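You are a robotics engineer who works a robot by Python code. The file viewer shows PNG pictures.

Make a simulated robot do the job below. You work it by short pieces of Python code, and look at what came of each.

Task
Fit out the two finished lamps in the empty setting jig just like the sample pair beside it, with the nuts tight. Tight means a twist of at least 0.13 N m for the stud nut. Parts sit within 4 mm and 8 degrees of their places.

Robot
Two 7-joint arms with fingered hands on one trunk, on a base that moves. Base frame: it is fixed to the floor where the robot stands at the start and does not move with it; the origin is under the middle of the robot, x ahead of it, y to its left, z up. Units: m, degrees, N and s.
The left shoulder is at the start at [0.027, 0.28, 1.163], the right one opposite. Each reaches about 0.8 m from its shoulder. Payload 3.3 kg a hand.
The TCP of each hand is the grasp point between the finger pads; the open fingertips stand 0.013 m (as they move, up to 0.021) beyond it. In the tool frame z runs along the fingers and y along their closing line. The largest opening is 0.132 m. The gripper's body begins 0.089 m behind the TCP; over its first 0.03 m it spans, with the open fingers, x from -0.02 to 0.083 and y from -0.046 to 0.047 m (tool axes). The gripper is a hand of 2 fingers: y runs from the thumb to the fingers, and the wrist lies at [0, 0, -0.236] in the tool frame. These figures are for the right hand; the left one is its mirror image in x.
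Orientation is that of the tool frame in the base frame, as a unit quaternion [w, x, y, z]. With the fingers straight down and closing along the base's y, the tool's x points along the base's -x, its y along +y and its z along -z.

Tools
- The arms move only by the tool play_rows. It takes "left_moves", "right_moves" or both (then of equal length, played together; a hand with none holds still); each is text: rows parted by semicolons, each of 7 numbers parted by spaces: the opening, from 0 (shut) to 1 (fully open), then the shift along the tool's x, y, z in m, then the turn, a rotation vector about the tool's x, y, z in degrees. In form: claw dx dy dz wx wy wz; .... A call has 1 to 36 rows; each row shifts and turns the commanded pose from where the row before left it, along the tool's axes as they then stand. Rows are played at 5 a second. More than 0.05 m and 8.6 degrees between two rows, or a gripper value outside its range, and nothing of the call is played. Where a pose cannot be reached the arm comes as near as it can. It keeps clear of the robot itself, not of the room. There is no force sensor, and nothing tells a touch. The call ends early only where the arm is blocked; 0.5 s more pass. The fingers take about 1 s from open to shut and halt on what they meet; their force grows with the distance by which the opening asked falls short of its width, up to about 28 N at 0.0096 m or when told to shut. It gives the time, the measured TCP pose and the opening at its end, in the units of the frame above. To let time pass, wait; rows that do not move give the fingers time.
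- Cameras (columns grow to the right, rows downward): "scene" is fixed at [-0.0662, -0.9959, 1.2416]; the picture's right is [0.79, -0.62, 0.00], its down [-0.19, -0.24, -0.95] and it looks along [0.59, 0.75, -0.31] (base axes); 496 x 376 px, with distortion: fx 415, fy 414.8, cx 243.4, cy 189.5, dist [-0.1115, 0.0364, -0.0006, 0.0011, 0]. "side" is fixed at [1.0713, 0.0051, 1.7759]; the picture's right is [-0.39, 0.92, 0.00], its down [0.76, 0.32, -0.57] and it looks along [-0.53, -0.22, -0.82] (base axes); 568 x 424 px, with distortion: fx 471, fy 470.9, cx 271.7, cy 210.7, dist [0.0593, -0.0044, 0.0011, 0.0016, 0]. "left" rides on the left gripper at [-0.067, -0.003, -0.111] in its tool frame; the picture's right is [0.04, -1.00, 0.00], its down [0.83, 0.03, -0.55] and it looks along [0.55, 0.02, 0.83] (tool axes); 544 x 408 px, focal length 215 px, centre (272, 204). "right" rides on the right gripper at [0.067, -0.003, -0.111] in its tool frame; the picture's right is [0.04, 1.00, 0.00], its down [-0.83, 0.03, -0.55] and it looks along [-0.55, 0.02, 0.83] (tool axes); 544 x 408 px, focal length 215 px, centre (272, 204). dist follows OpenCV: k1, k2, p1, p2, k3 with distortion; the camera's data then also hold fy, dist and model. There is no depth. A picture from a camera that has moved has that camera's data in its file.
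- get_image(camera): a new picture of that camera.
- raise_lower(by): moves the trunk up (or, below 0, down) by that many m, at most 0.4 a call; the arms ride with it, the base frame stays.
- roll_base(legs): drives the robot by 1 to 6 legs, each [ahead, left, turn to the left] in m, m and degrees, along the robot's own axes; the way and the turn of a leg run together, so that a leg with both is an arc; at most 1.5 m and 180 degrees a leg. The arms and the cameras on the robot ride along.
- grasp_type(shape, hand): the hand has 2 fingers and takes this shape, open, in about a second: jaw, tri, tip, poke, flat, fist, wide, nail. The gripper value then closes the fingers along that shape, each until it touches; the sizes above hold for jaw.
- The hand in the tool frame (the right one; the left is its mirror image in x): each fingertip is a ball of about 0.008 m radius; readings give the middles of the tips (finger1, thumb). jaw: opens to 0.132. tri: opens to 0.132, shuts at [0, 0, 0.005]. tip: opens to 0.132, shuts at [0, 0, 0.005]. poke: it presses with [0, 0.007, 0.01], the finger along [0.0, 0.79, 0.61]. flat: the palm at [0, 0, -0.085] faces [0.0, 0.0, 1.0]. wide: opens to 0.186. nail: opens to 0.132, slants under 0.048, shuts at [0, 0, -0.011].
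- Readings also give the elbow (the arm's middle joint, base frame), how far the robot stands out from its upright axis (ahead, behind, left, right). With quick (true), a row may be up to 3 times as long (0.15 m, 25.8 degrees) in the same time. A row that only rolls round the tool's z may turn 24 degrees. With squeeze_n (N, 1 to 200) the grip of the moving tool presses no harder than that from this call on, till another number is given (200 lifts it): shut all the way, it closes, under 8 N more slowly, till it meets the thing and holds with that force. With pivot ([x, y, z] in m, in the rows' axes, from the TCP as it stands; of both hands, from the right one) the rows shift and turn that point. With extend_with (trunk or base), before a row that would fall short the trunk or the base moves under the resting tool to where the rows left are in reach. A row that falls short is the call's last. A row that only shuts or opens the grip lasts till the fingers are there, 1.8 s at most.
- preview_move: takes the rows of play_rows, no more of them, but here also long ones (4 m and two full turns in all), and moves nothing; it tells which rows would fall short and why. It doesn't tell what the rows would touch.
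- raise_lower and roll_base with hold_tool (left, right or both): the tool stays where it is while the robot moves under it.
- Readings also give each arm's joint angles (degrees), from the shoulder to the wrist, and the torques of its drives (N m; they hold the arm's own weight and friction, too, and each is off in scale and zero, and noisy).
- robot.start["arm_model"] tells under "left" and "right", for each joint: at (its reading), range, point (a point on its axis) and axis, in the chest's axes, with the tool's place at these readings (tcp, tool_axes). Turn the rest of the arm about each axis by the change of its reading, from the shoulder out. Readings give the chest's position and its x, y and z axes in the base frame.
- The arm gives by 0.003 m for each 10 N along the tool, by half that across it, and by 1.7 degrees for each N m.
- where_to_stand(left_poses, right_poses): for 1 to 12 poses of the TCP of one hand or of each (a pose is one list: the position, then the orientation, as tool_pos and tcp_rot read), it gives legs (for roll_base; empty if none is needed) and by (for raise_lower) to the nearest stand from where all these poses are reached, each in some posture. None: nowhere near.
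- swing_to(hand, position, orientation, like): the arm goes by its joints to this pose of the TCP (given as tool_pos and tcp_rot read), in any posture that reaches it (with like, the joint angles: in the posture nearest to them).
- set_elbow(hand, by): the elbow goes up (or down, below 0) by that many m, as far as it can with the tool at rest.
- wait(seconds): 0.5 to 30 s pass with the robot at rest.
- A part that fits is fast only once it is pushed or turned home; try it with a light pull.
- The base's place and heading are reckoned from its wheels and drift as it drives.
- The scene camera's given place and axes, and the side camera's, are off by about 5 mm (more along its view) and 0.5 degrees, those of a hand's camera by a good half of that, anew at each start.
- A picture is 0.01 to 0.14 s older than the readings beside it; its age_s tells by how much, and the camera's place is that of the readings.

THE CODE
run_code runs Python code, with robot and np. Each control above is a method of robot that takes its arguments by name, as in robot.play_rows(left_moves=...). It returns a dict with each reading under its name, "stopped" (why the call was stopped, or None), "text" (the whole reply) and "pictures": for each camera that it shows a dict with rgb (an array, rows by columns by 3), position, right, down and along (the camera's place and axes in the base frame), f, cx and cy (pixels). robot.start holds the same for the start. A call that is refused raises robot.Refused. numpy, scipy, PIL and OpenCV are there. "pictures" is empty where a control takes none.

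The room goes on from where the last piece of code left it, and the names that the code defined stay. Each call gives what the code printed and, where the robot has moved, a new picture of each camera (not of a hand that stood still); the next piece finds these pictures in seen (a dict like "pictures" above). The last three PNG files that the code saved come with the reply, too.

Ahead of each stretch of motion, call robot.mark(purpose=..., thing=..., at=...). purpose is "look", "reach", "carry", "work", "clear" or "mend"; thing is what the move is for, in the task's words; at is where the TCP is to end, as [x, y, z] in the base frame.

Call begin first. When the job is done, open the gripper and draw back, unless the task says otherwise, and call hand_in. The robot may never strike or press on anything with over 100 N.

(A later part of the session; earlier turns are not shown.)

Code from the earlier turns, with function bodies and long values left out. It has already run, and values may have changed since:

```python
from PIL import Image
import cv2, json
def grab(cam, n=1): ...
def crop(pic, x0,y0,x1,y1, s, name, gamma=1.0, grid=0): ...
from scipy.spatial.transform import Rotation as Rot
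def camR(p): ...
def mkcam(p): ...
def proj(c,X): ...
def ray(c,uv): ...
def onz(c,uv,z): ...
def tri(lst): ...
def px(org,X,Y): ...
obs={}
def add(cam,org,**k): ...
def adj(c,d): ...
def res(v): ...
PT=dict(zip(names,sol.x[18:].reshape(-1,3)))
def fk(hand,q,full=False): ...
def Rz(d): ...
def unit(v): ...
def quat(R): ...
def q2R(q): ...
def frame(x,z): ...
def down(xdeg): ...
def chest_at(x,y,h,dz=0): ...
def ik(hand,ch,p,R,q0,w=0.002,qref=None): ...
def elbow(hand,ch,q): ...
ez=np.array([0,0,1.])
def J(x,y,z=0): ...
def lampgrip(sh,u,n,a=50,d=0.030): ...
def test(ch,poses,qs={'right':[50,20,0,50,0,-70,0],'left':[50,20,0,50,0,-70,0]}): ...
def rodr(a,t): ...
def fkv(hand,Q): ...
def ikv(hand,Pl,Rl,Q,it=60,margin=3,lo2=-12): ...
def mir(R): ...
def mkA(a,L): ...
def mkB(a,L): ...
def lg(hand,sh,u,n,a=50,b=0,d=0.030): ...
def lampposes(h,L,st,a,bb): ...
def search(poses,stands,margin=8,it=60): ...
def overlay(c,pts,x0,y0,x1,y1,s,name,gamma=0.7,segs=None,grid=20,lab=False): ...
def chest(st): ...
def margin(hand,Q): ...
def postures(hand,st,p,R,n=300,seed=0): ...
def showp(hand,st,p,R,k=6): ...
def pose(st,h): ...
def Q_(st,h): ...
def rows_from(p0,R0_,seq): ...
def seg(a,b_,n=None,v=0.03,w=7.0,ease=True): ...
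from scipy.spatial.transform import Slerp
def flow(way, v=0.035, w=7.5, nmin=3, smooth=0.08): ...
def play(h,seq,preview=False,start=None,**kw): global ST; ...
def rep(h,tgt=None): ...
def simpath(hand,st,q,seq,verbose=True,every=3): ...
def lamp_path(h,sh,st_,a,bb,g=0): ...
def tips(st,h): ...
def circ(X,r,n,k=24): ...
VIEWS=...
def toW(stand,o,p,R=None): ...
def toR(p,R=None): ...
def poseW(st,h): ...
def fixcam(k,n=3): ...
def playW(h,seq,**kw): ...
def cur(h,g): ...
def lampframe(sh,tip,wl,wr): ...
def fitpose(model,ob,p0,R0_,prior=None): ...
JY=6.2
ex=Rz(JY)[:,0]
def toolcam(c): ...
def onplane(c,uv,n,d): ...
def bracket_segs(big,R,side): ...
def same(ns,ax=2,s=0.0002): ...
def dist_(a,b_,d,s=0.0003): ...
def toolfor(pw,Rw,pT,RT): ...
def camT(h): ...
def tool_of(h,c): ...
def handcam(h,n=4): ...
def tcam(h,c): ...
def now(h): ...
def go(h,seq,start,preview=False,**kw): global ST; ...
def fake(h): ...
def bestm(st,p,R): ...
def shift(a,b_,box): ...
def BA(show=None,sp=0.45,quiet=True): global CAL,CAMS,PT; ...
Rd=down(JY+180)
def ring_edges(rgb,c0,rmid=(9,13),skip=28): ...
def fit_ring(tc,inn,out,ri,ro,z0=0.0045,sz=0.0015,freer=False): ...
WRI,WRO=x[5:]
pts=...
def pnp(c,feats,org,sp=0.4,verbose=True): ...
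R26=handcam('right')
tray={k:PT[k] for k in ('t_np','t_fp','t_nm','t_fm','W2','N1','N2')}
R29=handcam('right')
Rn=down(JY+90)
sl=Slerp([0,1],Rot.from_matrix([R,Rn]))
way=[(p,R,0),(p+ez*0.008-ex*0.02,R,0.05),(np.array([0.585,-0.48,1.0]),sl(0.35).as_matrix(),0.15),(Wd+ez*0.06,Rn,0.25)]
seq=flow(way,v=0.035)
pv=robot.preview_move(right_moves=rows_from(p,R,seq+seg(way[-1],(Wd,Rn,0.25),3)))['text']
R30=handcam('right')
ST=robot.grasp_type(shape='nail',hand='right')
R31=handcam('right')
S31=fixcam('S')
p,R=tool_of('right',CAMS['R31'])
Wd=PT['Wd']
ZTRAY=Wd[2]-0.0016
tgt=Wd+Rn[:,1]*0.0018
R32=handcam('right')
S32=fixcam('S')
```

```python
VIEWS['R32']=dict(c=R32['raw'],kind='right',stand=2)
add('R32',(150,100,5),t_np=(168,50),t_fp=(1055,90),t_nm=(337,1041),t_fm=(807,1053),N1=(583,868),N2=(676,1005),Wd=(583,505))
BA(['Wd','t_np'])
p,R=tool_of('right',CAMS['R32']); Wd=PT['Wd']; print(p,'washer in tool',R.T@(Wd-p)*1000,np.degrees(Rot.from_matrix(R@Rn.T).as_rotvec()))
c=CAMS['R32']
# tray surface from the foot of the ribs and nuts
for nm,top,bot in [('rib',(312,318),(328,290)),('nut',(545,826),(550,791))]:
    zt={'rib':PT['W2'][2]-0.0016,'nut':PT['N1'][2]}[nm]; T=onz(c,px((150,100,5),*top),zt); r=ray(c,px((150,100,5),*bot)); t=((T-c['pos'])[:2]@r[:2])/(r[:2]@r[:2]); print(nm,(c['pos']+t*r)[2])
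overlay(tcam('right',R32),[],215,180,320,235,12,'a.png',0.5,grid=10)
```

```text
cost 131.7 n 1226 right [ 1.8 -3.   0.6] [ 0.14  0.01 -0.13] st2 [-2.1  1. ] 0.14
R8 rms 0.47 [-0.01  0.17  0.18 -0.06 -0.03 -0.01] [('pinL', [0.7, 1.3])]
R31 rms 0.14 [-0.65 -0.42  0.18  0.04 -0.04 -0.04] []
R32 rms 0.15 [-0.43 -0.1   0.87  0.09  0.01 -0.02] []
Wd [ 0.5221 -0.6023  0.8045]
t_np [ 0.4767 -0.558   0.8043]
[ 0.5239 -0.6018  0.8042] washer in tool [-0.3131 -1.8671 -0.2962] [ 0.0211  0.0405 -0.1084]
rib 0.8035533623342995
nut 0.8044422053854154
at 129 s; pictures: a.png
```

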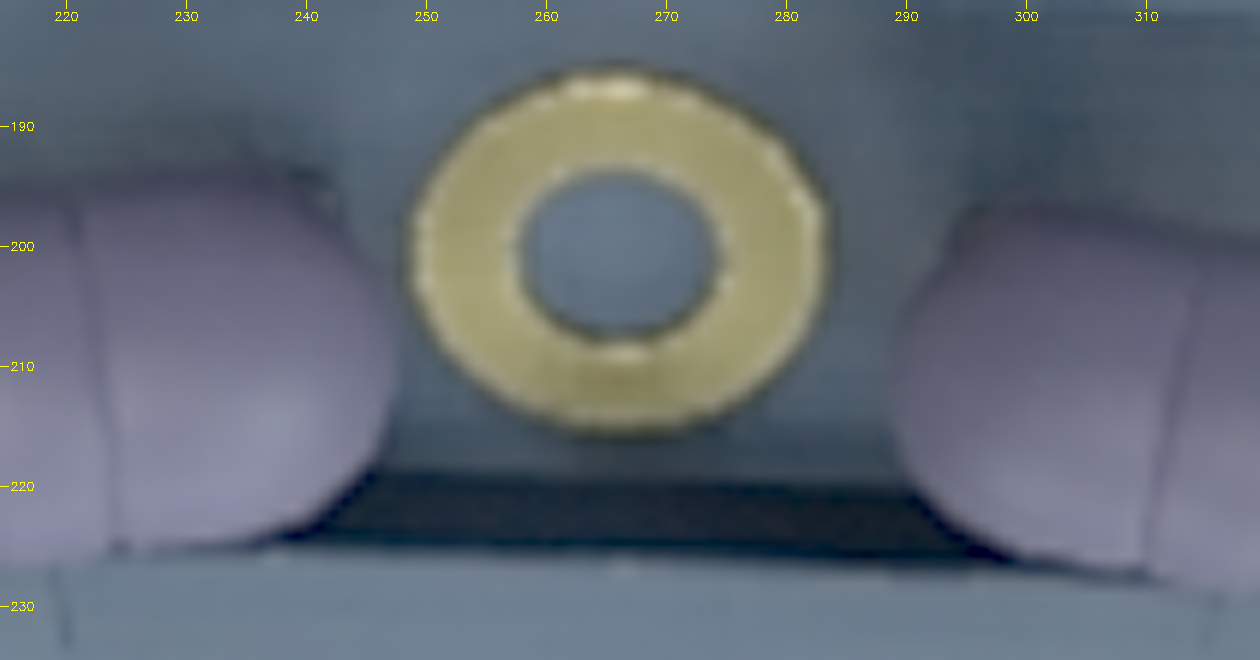

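```python
d=R@np.array([-0.0003,-0.0015,0])
go('right',[(p+d*0.8-ez*0.0015,R,0.17),(p+d-ez*0.0035,R,0.17),(p+d-ez*0.0055,R,0.17)],(p,R)); print(ST['right_fingertips'])
R33=handcam('right')
overlay(R33,tray|{'w':Wd},150,100,400,330,5,'a.png',0.6,grid=10)
```

```text
t 130.2 stopped None pos [ 0.5224 -0.6013  0.8012] w 0.0225 q [  40.   49. -104.   62.  -29.   -6.  112.] tq [6.33, 5.73, 1.73, -0.63, 0.28, -0.1, -0.05] err mm [-0.1  0.9  2.5] deg [-0.25 -0.19  0.04]
[[0.0, 0.0189, -0.0113], [-0.0004, -0.0196, -0.0104]]
at 130 s; pictures: scene, right, side, a.png
```

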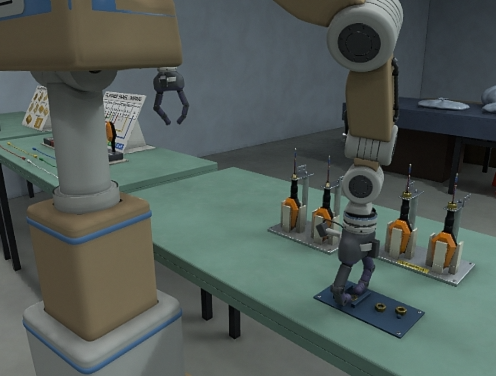

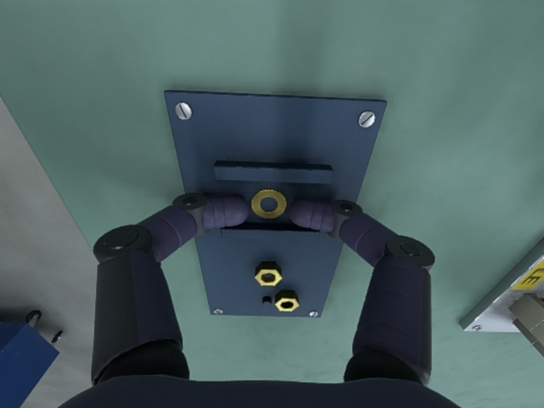

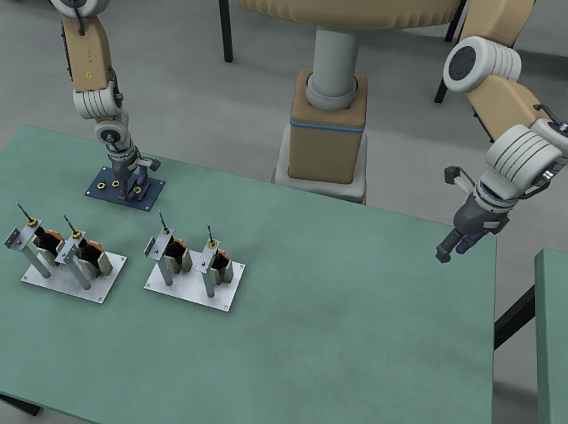

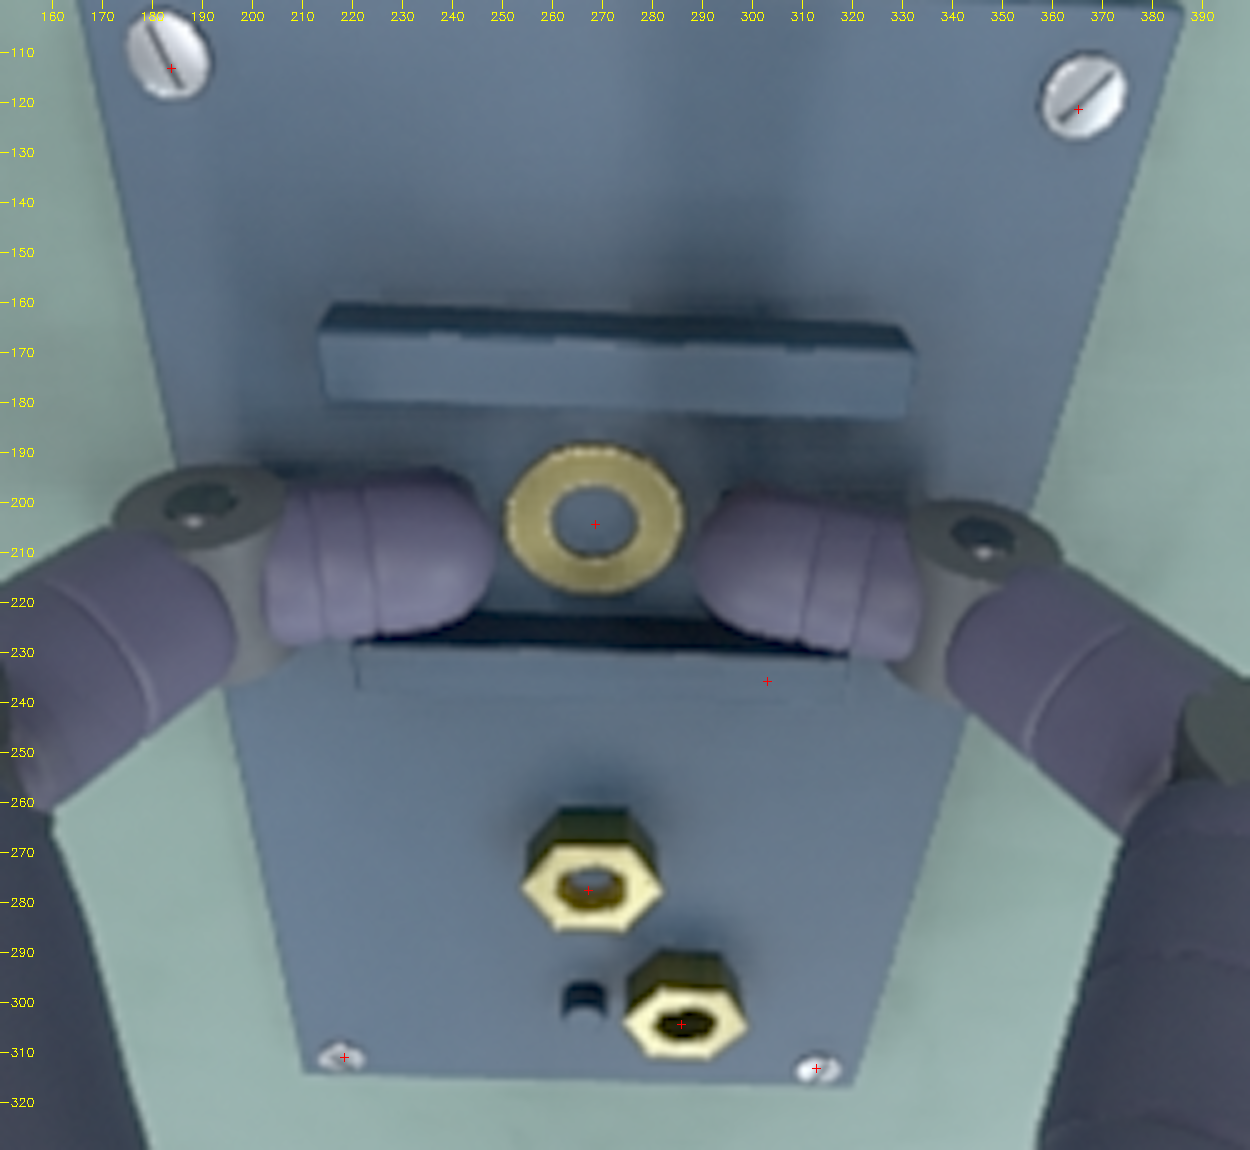

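```python
print(Rn,Rd)
crop(R33,180,130,360,280,5,'a.png',0.7,20);
```

```text
[[-0.108   0.9942  0.    ]
 [ 0.9942  0.108   0.    ]
 [ 0.      0.     -1.    ]] [[-0.9942 -0.108   0.    ]
 [-0.108   0.9942  0.    ]
 [ 0.      0.     -1.    ]]
at 130 s; pictures: a.png
```

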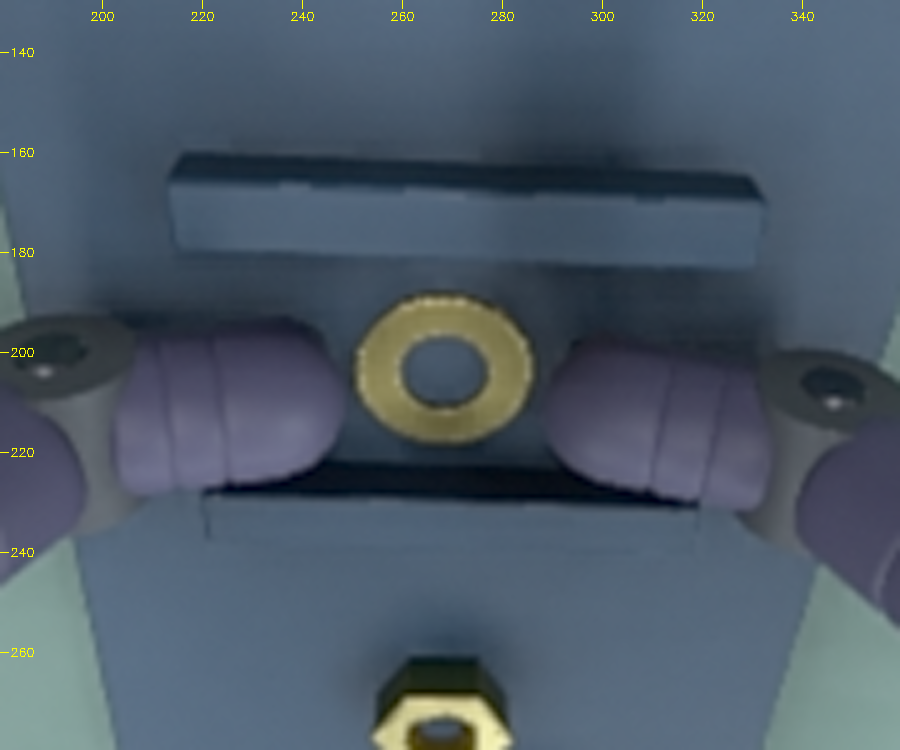

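```python
robot.mark(purpose='mend',thing='washer',at=toR(np.array([0.5224,-0.6013,0.801])).tolist())
ST=robot.play_rows(right_moves='0 0 0 0 0 0 0',squeeze_n=5)
print(ST['stopped'],ST['right_width'],ST['right_fingertips'],ST['right_tool_pos'],ST['right_joint torques'])
R34=handcam('right'); print(R34['tool'][0])
crop(R34,180,130,360,280,5,'a.png',0.7,20);
```

```text
None 0.0135 [[0.0004, 0.0137, -0.0111], [-0.0001, -0.0152, -0.0112]] [0.5233, -0.6042, 0.8009] [6.42, 5.68, 1.17, 0.12, 0.07, 0.15, 0.03]
[ 0.5229 -0.6019  0.8014]
at 131 s; pictures: scene, right, side, a.png
```

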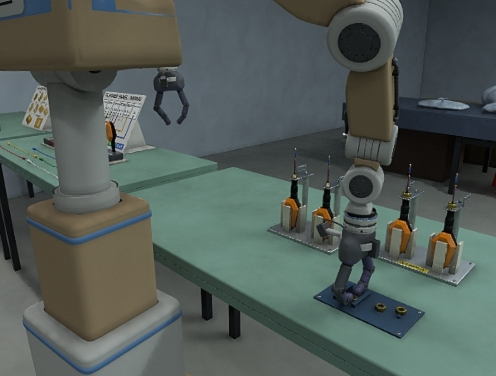

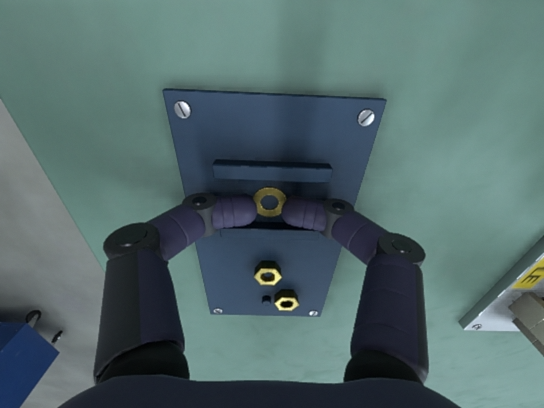

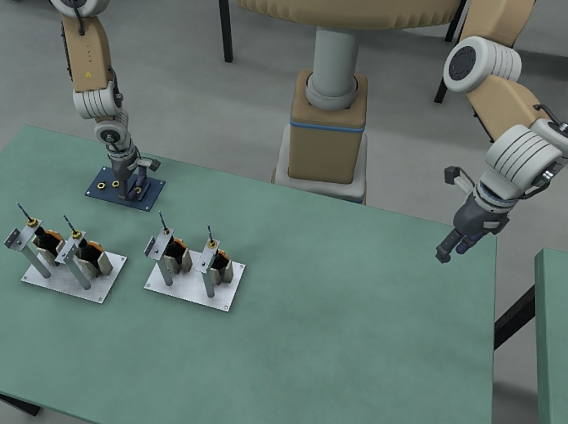

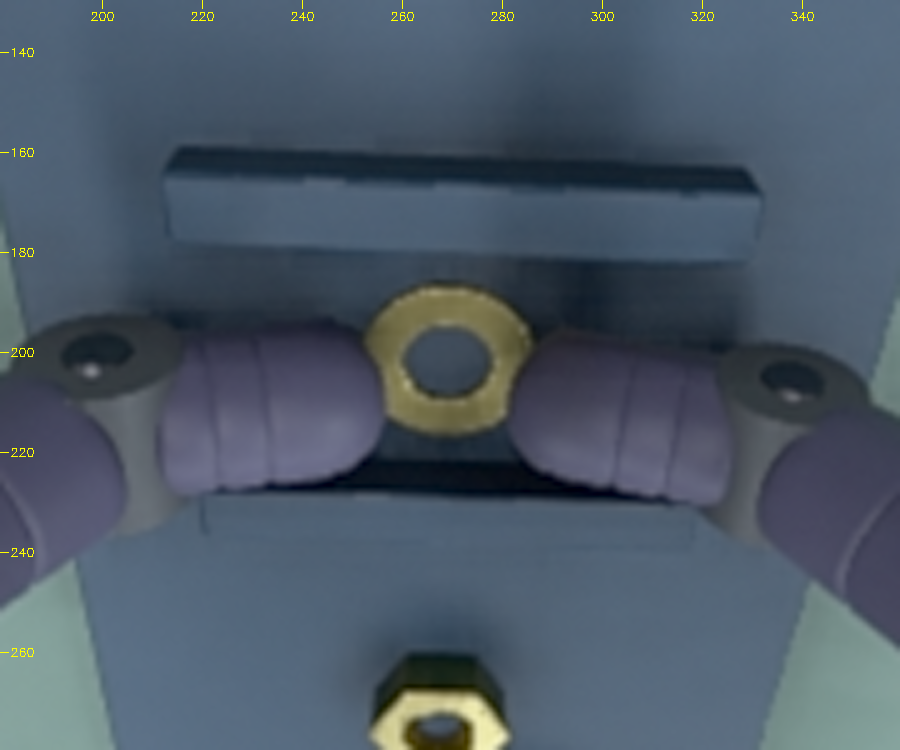

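```python
p0=np.array([0.5227,-0.6016,0.7987])
robot.mark(purpose='carry',thing='washer',at=toR(np.array([0.5227,-0.6016,0.834])).tolist())
seq=[(p0+np.array([0,0,z]),Rn,0.0) for z in (0.004,0.011,0.019,0.027,0.035)]
go('right',seq,(p0,Rn))
print(ST['right_fingertips'])
R35=handcam('right')
crop(R35,220,160,320,250,9,'a.png',0.7,20);
```

```text
t 132.3 stopped None pos [ 0.5222 -0.6026  0.8331] w 0.0132 q [  45.   55. -105.   73.  -32.  -10.  115.] tq [7.72, 6.19, 2.52, 0.07, -0.01, 0.15, 0.04] err mm [-0.5 -1.  -0.6] deg [-0.24 -0.1   0.08]
[[0.0004, 0.0137, -0.0111], [0.0006, -0.0156, -0.0118]]
at 132 s; pictures: scene, right, side, a.png
```

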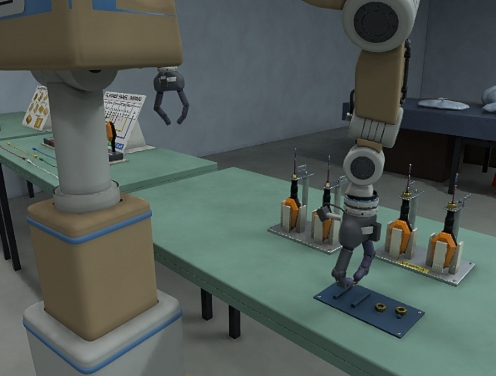

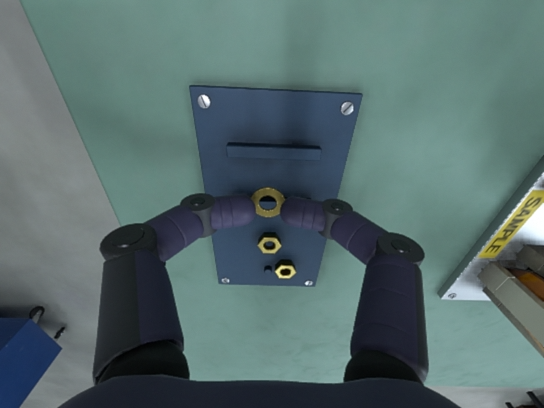

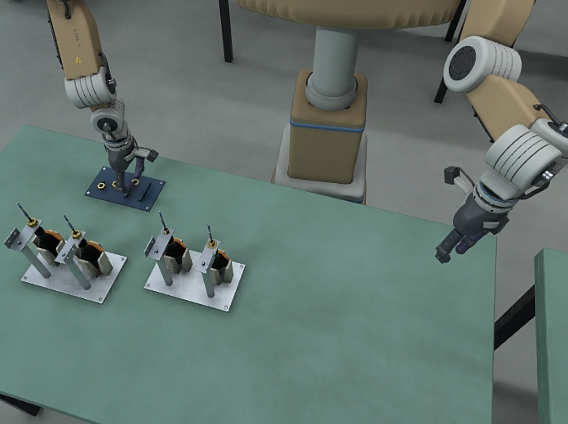

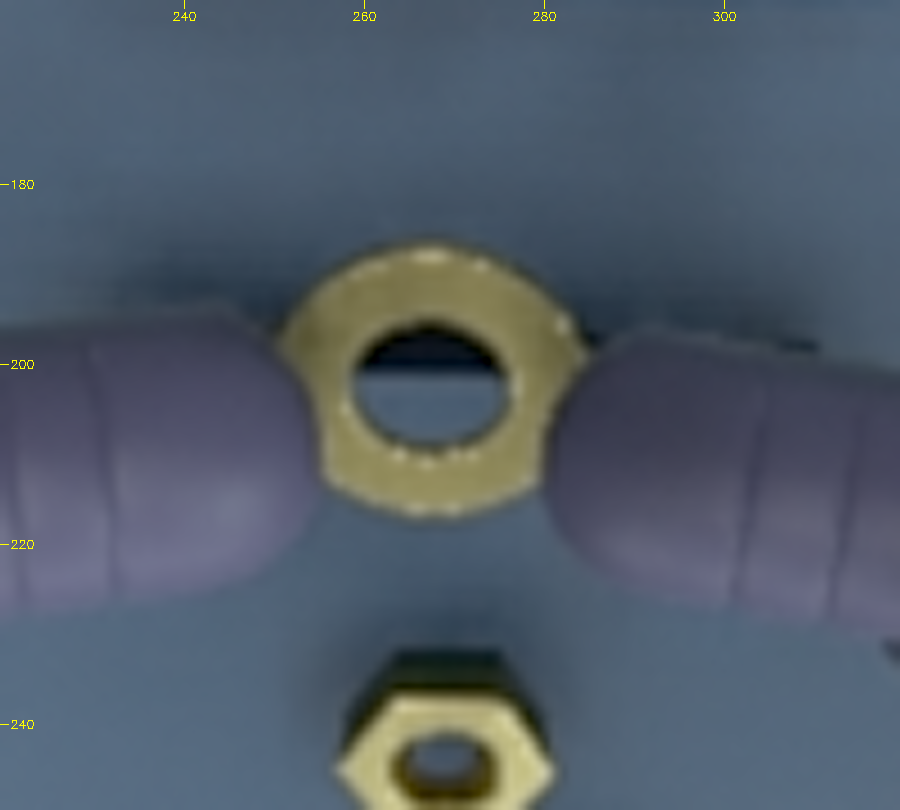

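```python
tc=tcam('right',R35)
inn,out=ring_edges(R35['rgb'],(267.5,202.5),skip=50)
print(len(inn),len(out),WRI,WRO)
x=fit_ring(tc,inn,out,WRI,WRO,z0=-0.004)
x2=fit_ring(tc,inn,out,WRI,WRO,z0=-0.004,sz=0.004)
a=crop(R35,240,175,300,230,14,None,0.7,20)
for u in np.r_[inn,out]: cv2.circle(a,(int((u[0]-240)*14),int((u[1]-175)*14)),2,(255,0,0),-1)
Image.fromarray(a).save('a.png')
print(PT['R2end'],PT['R2tip'])
```

```text
48 22 0.005048191895760069 0.010020152522970721
ring [ 1.34 -1.09 -5.12] [-1.4  1.5] [ 5.05 10.04] rms 0.47
ring [ 2.02 -1.1  -6.17] [-1.3  2.3] [ 5.03 10.03] rms 0.45
[ 0.6726 -0.3983  0.9579] [ 0.6727 -0.3984  1.0227]
at 132 s; pictures: a.png
```

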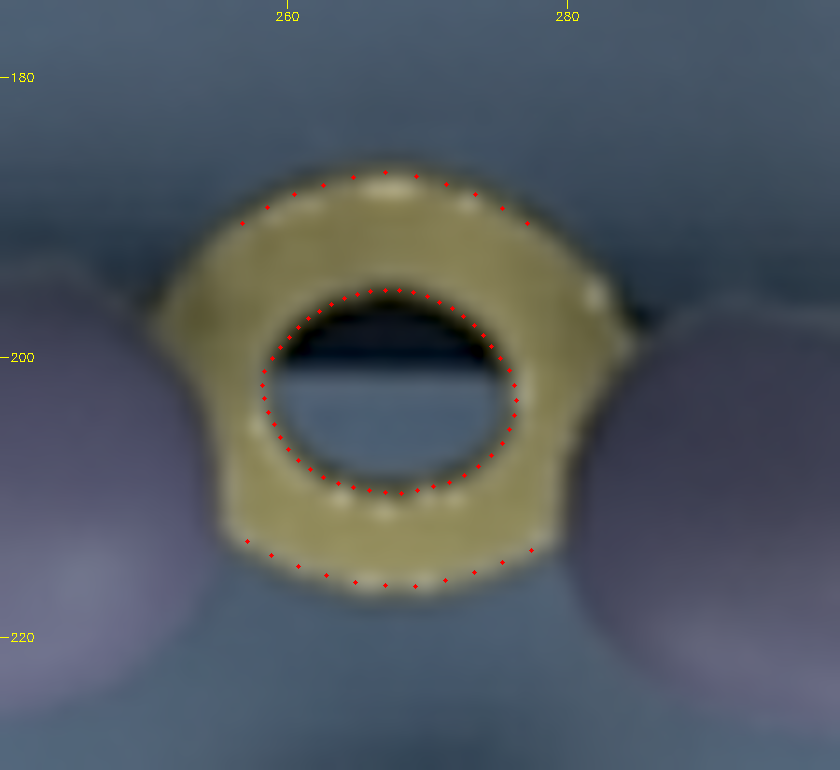

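```python
wT=np.array([0.0012,-0.0011,-0.0033])   # bottom face centre in tool frame
tip=PT['R2tip']
pA=tip+np.array([0,0,0.008])-Rd@wT
ps=np.array([0.5227,-0.6016,0.8337])
way=[(ps,Rn,0),(np.array([0.535,-0.585,0.90]),down(JY+105),0),(np.array([0.59,-0.47,1.012]),down(JY+158),0),(pA-0.035*ex+np.array([0,-0.004,0.004]),Rd,0),(pA,Rd,0)]
seq=flow(way,v=0.028,w=7.0)
print(len(seq)); 
for s_ in seq: print(s_[0].round(3), round(np.degrees(np.arctan2(s_[1][1,0],s_[1][0,0])),1))
go('right',seq,(ps,Rn),preview=True)
```

```text
17
[ 0.524 -0.6    0.844] 98.2
[ 0.528 -0.596  0.864] 102.5
[ 0.532 -0.589  0.889] 108.3
[ 0.538 -0.581  0.909] 114.5
[ 0.543 -0.57   0.927] 121.2
[ 0.549 -0.558  0.944] 127.8
[ 0.555 -0.543  0.96 ] 134.5
[ 0.562 -0.528  0.974] 141.2
[ 0.569 -0.512  0.987] 147.8
[ 0.577 -0.495  0.999] 154.5
[ 0.586 -0.478  1.008] 161.2
[ 0.596 -0.459  1.016] 167.8
[ 0.609 -0.436  1.024] 174.5
[ 0.625 -0.415  1.03 ] -178.8
[ 0.644 -0.403  1.031] -173.8
[ 0.664 -0.398  1.029] -173.8
[ 0.674 -0.397  1.027] -173.8
every row is in reach
right fingertips at the last pose, as now bent (base frame): [[0.672, -0.386, 1.039], [0.675, -0.416, 1.04]]
at 132 s; pictures: scene, side
```

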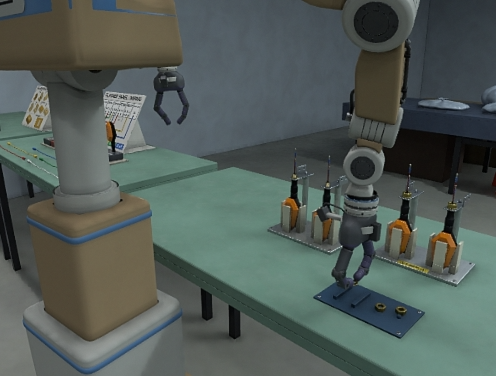

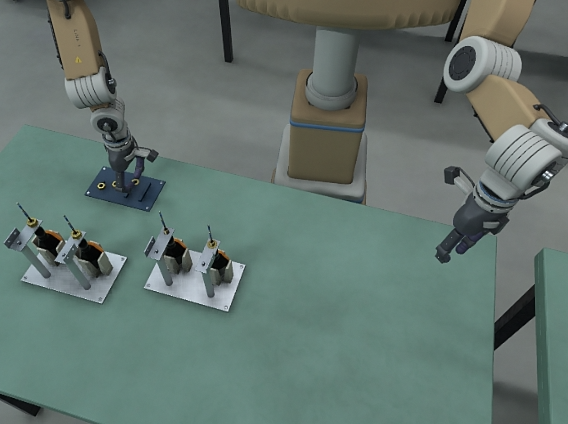

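```python
robot.mark(purpose='carry',thing='washer',at=toR(pA).tolist())
go('right',seq,(ps,Rn))
R36=handcam('right')
tc=tcam('right',R36)
inn,out=ring_edges(R36['rgb'],(267.5,202.5),skip=50)
try: x=fit_ring(tc,inn,out,WRI,WRO,z0=-0.0045)
except Exception as e: print('no ring',e)
overlay(R36,{k:PT[k] for k in ['R2tip','R2end']},200,100,340,260,6,'a.png',0.7,lab=True);
print(list(PT.keys()))
```

```text
t 136.8 stopped None pos [ 0.672  -0.397   1.0262] w 0.0130 q [  84.   30. -108.   72.  -68.    1.   51.] tq [13.77, 0.72, 4.31, -0.07, 0.14, -0.02, 0.04] err mm [-1.7  0.2 -1.2] deg [ 0.09 -0.26 -0.22]
ring [ 2.71 -1.26 -6.89] [-1.4  2.1] [ 5.31 10.01] rms 0.6
['j_np', 'j_nm', 'j_fm', 'pinL', 'pinR', 'postL', 'postR', 'bR_big', 'Lf', 'Ll', 'Lb', 'Lr', 'Rf', 'Rl', 'Rb', 'Rr', 'j_fp', 'bR_small', 't_fp', 't_np', 't_fm', 't_nm', 'W1', 'W2', 'N1', 'N2', 'bL_big', 'stipL', 'stipR', 'snutL', 'snutR', 's_fm', 's_np', 'Atip', 'Aend', 'Ash', 'Btip', 'Bend', 'Bsh', 'h1sh', 'h1end', 'h1wr', 'h1wl', 'h1tip', 'Bwr', 'Bwl', 'Awr', 'Awl', 'Lend', 'Ltip', 'bL_c1', 'bL_c2', 'bL_c3', 'bL_small', 'bL_f1', 'bL_f2', 'L2tip', 'L2end', 'h2end', 'h2tip', 'Rend', 'Rtip', 'R2end', 'R2tip', 'L3end', 'L3tip', 'Wd']
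at 137 s; pictures: scene, right, side, a.png
```

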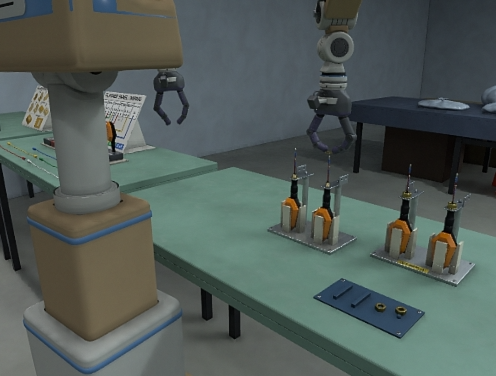

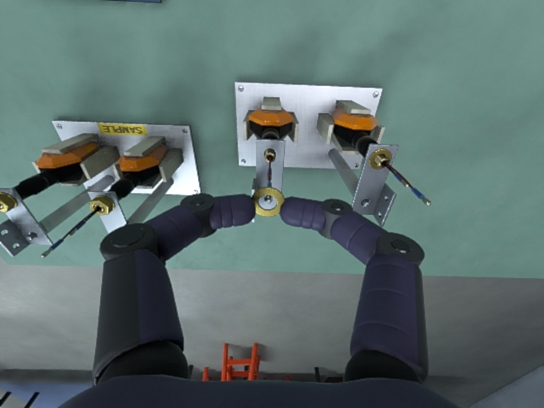

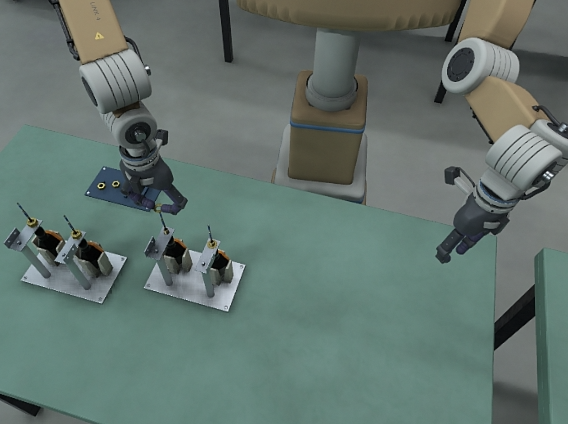

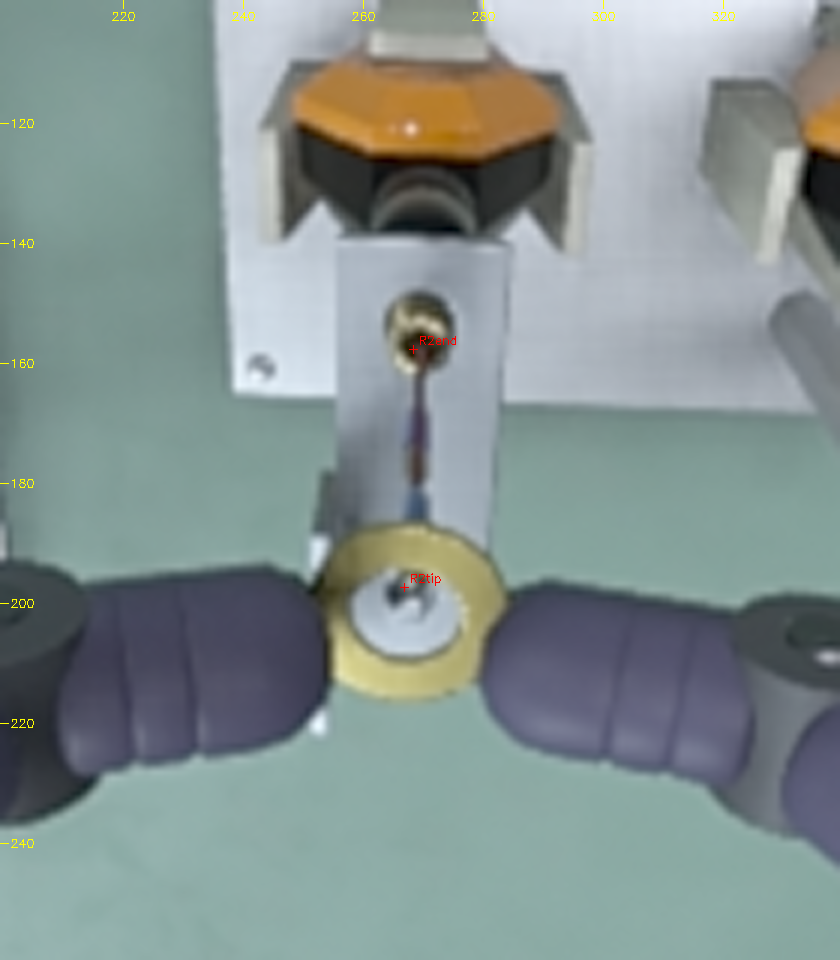

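```python
crop(R36,250,140,290,220,12,'a.png',0.8,10)
p,R=R36['tool']
for k in ['R2tip','R2end']: print(k,(R.T@(PT[k]-p)*1000).round(1),proj(R36,PT[k]))
print('pin',proj(R36,PT['pinR']))
wc=p+R@np.array([0.0012,-0.0011,-0.0049]); print(wc)
for k,uv in (('R2end',(269.3,158.2)),('R2tip',(267.7,198))):
    X=onz(R36,uv,PT[k][2]); print(k,X,(R.T@(X-wc)*1000).round(1))
S=fixcam('S'); u=proj(S,PT['R2tip'])[0]; print(u)
overlay(S,{'t':PT['R2tip'],'w':wc},int(u[0])-25,int(u[1])-25,int(u[0])+25,int(u[1])+35,14,'b.png',0.7);
```

```text
R2tip [-0.5 -1.5  3.5] [[267.3672 197.8926]]
R2end [-0.2 -1.5 68.3] [[268.8535 158.1819]]
pin [[267.4725 202.2695]]
[ 0.6709 -0.3982  1.0311]
R2end [ 0.6726 -0.3979  0.9579] [-1.4  0.  73.2]
R2tip [ 0.6727 -0.3982  1.0227] [-1.8 -0.2  8.5]
[329.6072 155.5069]
at 137 s; pictures: a.png, b.png
```

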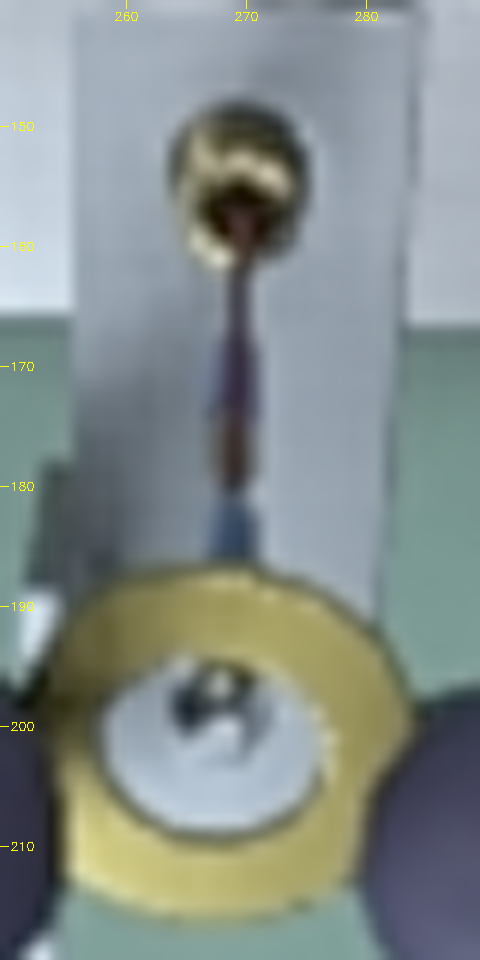

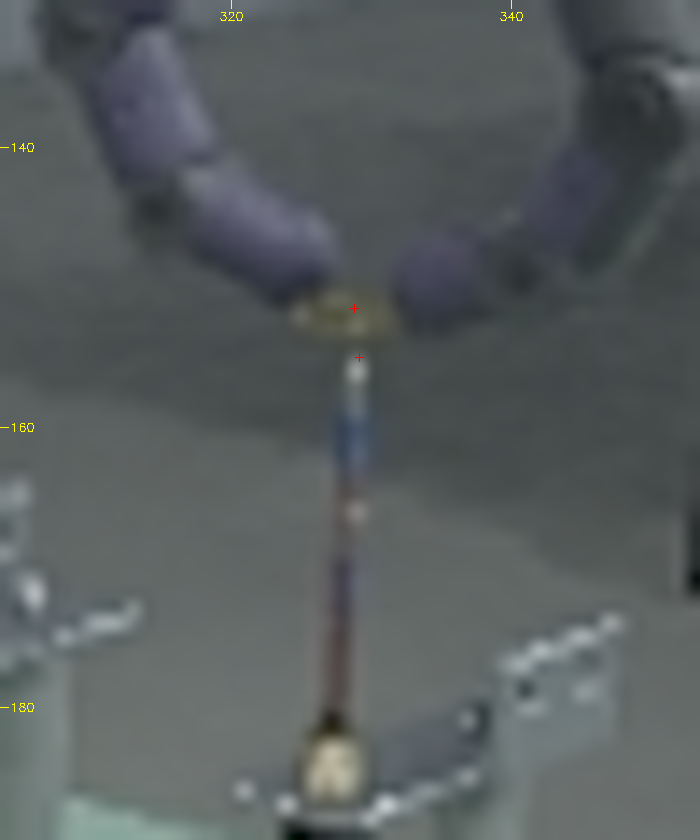

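```python
pB=pA+0.0017*ex+np.array([0,0,-0.067])
robot.mark(purpose='carry',thing='washer',at=toR(pB).tolist())
seq=[(pA+0.0013*ex+np.array([0,0,-0.002]),Rd,0),(pA+0.0017*ex+np.array([0,0,-0.008]),Rd,0)]+seg((pA+0.0017*ex+np.array([0,0,-0.008]),Rd,0),(pB,Rd,0),n=6)
go('right',seq,(pA,Rd))
R37=handcam('right')
p,R=R37['tool']
print((R.T@(PT['R2end']-p)*1000).round(1),proj(R37,PT['R2end']))
overlay(R37,{k:PT[k] for k in ['R2end']},235,165,305,245,12,'a.png',0.7,grid=10);
```

```text
t 139.4 stopped None pos [ 0.6751 -0.3992  0.9615] w 0.0123 q [  75.   25. -110.   58.  -60.    2.   45.] tq [14.6, 0.83, 3.5, -0.23, -0.03, 0.13, 0.02] err mm [-0.4 -2.2  1.1] deg [ 0.12 -0.29 -0.24]
[2.3 1.2 3.5] [[271.8483 194.1103]]
at 139 s; pictures: scene, right, side, a.png
```

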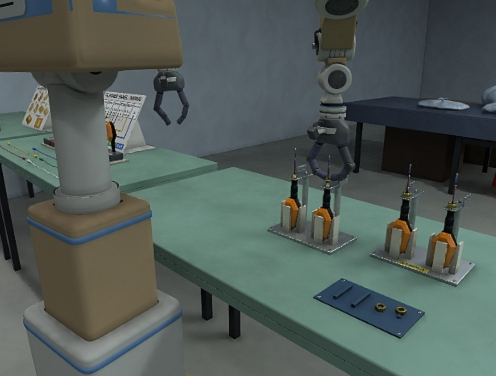

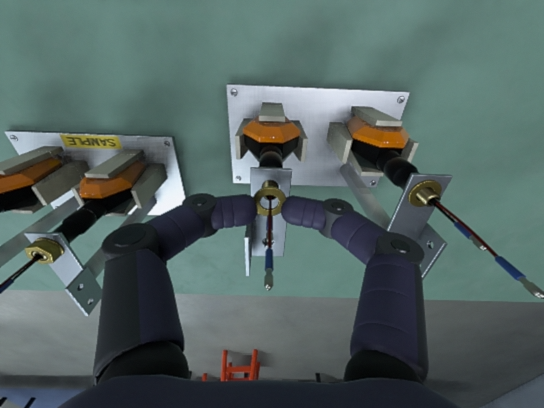

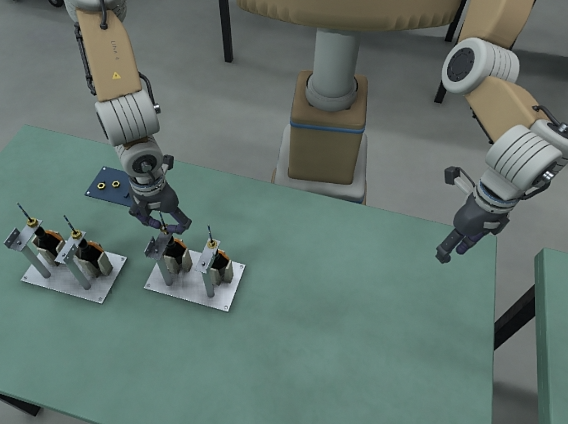

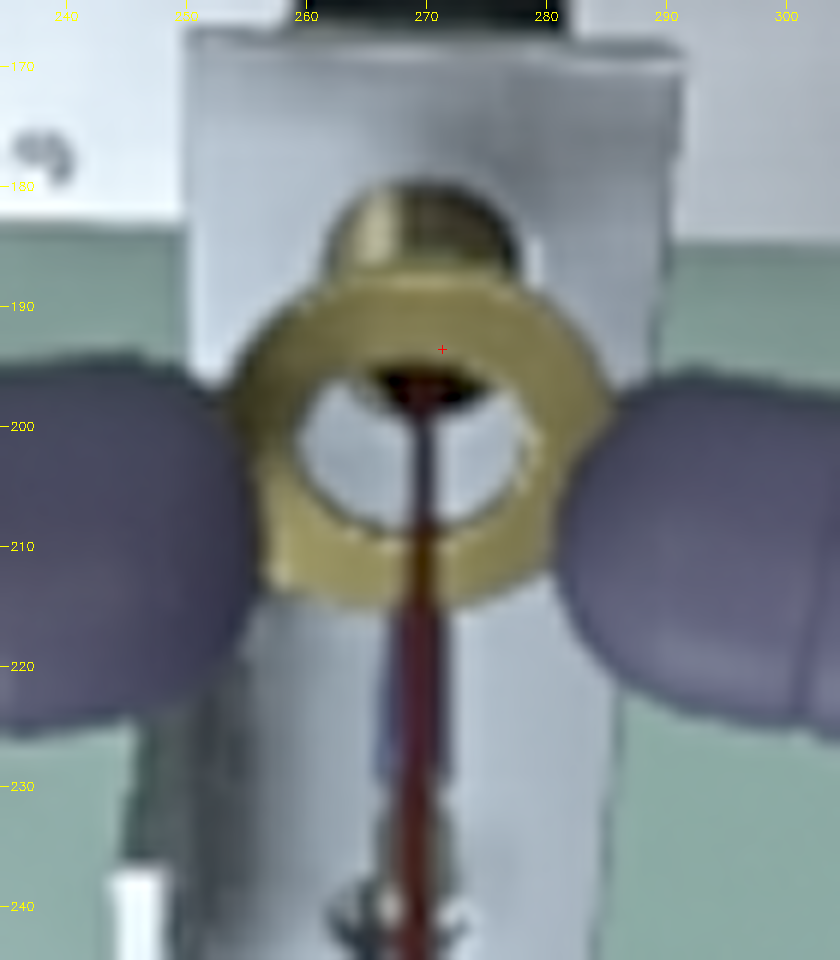

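```python
tc=tcam('right',R37)
inn,out=ring_edges(R37['rgb'],(268.8,201.7),skip=50)
inn=np.array([u for u in inn if abs(u[0]-269.5)>2.5 or u[1]<200]); out=np.array([u for u in out if u[1]>205 and abs(u[0]-269.5)>3.5 or (u[1]<200 and abs(u[0]-269.5)>8)])
x=fit_ring(tc,inn,out,WRI,WRO,z0=-0.0048,sz=0.0007)
# pose of tool from jig features
print(pts.keys() if isinstance(pts,dict) else None)
a=overlay(R37,{k:PT[k] for k in ['j_np','j_nm','j_fp','j_fm','pinL','pinR','L3end','L3tip','R2tip','R2end']},200,70,544,330,4,'b.png',0.8,lab=True)
segs=[circ(x[:3],WRI,Rot.from_rotvec([x[3],x[4],0]).as_matrix()[:,2]),circ(x[:3],WRO,Rot.from_rotvec([x[3],x[4],0]).as_matrix()[:,2])]
for c0,zz in (((0.0023,0.0002),0.0035),((0.0023,0.0002),0.0135)): segs.append(circ(np.array([*c0,zz]),0.0047,[0,0,1]))
overlay(tc,{},245,170,295,220,18,'a.png',0.7,segs=segs,grid=10);
```

```text
ring [ 1.96 -0.25 -5.45] [4.3 4.8] [ 5.29 10.03] rms 0.86
dict_keys(['R2tip', 'R2end', 'L2tip', 'L2end', 'pinL', 'Lf', 'Ll', 'Lr', 'Rl', 'Rf', 'Rr', 'pinR', 'j_nm', 'j_np', 'j_fm', 'j_fp'])
at 139 s; pictures: b.png, a.png
```

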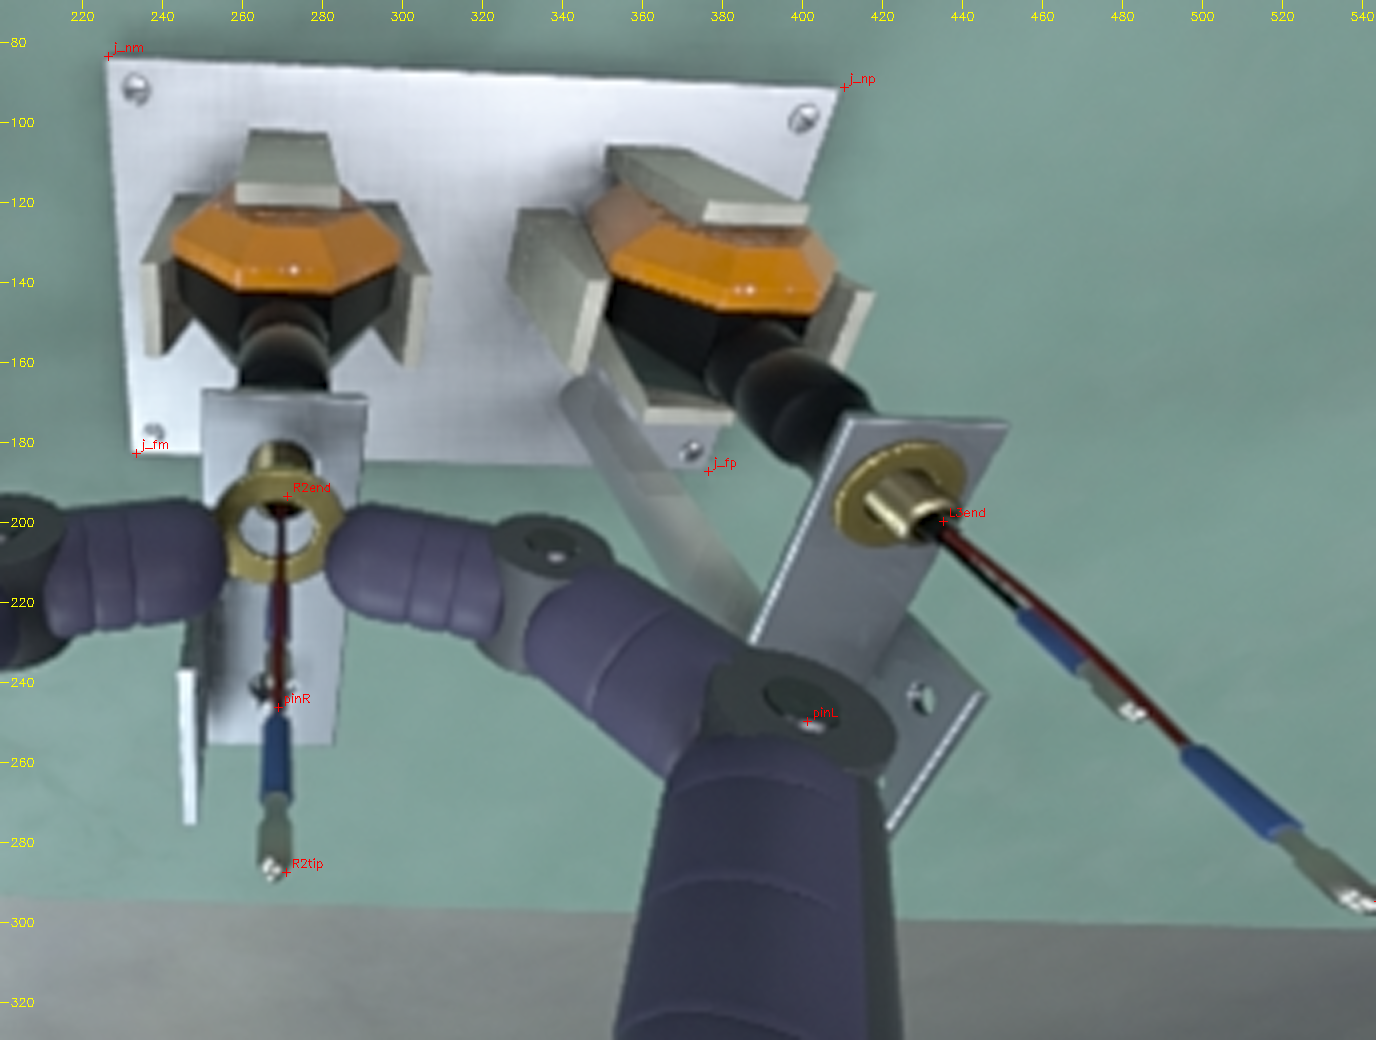

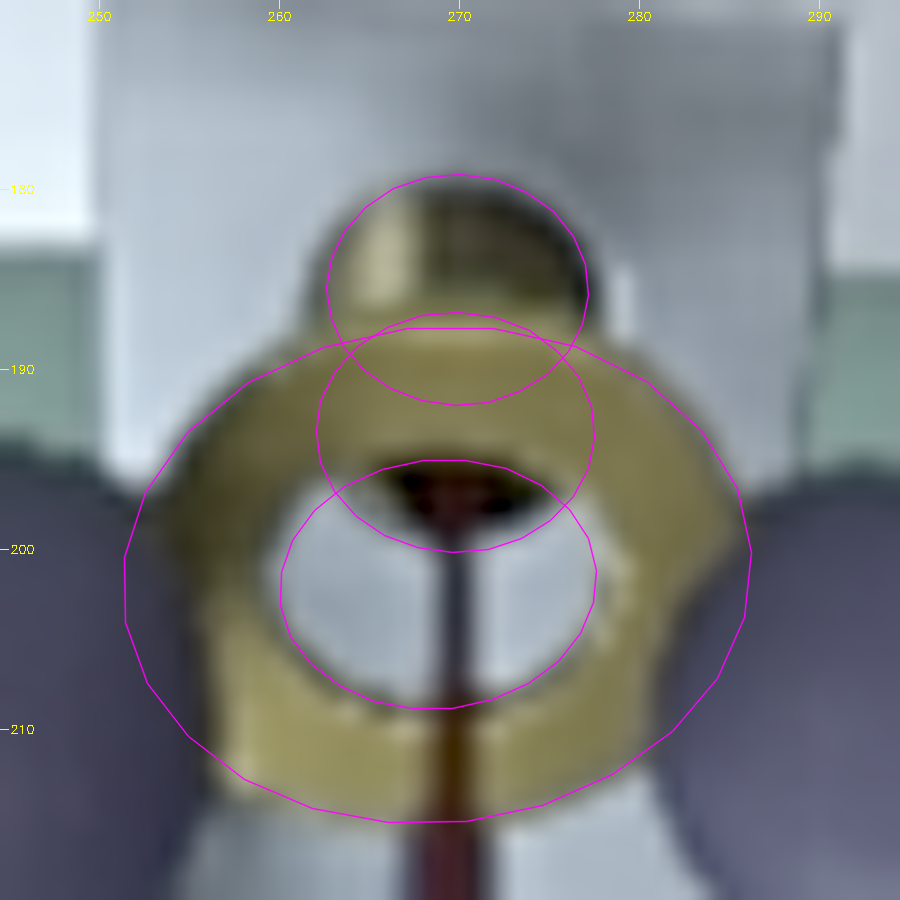

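```python
pC=pB+Rd@np.array([0.0003,0.0004,0.0155])
robot.mark(purpose='carry',thing='washer',at=toR(pC).tolist())
d=Rd@np.array([0.0003,0.0004,0])
seq=[(pB+d+np.array([0,0,-z]),Rd,0) for z in (0.002,0.005,0.008,0.011,0.014,0.0155)]
go('right',seq,(pB,Rd))
R38=handcam('right')
crop(R38,235,165,305,245,12,'a.png',0.7,10);
```

```text
t 140.8 stopped None pos [ 0.6748 -0.3971  0.9454] w 0.0120 q [  73.   23. -111.   54.  -58.    2.   44.] tq [13.63, 1.48, 2.99, -0.43, 0.11, -0.04, -0.02] err mm [-0.3 -0.5  0.5] deg [ 0.14 -0.31 -0.22]
at 141 s; pictures: scene, right, side, a.png
```

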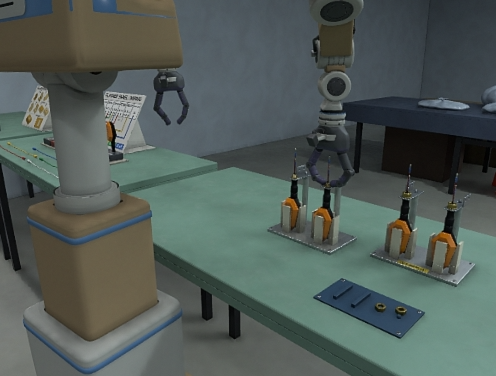

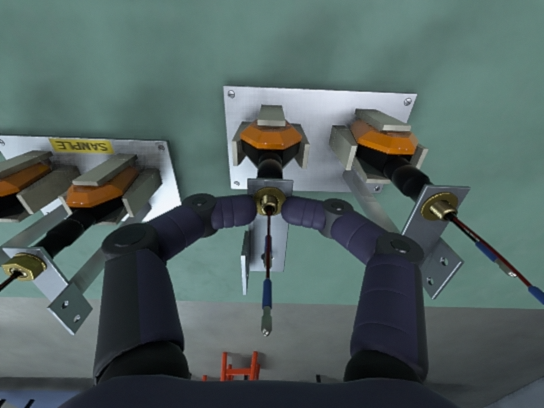

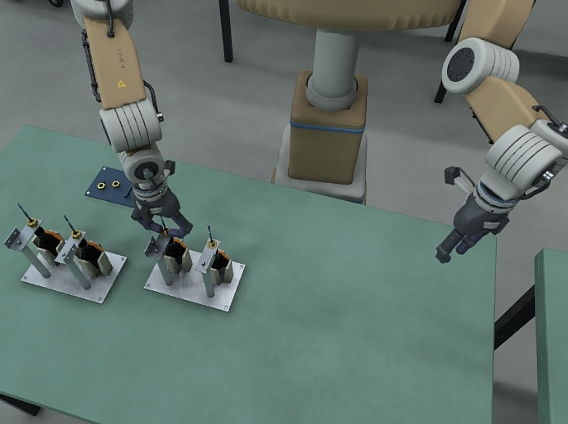

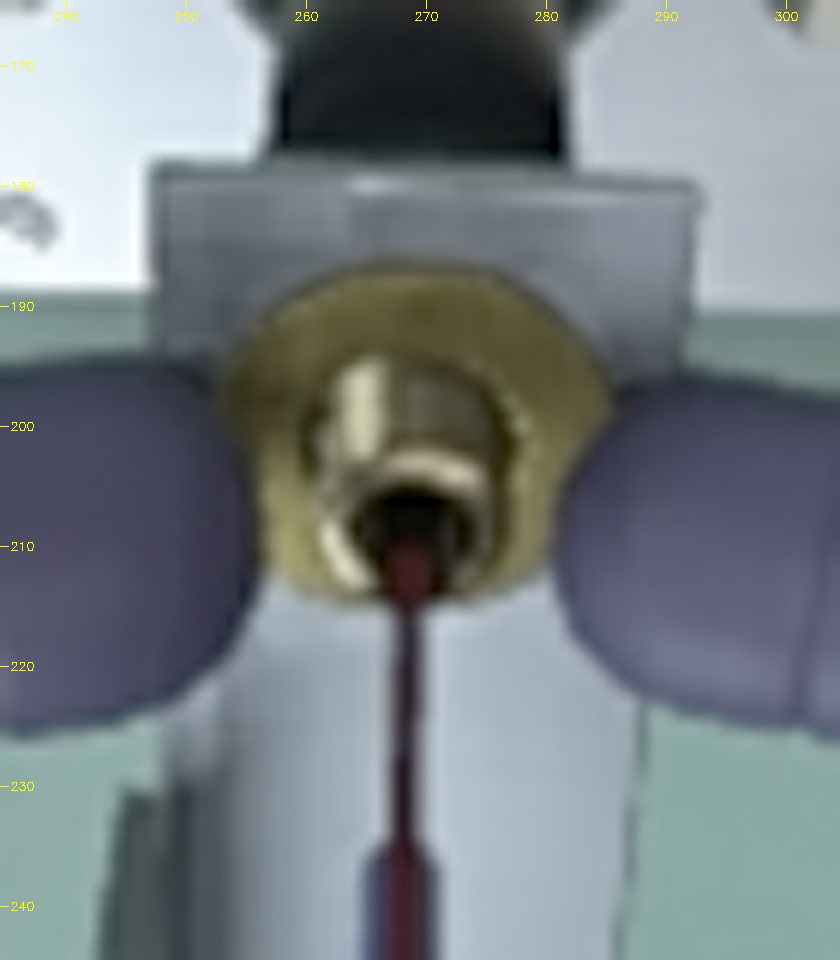

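```python
crop(R34,245,252,310,317,15,'a.png',0.6,10)
crop(R35,250,225,305,285,16,'b.png',0.6,10)
crop(R38,0,240,70,300,14,'c.png',0.7,10);
```

```text
at 141 s; pictures: a.png, b.png, c.png
```

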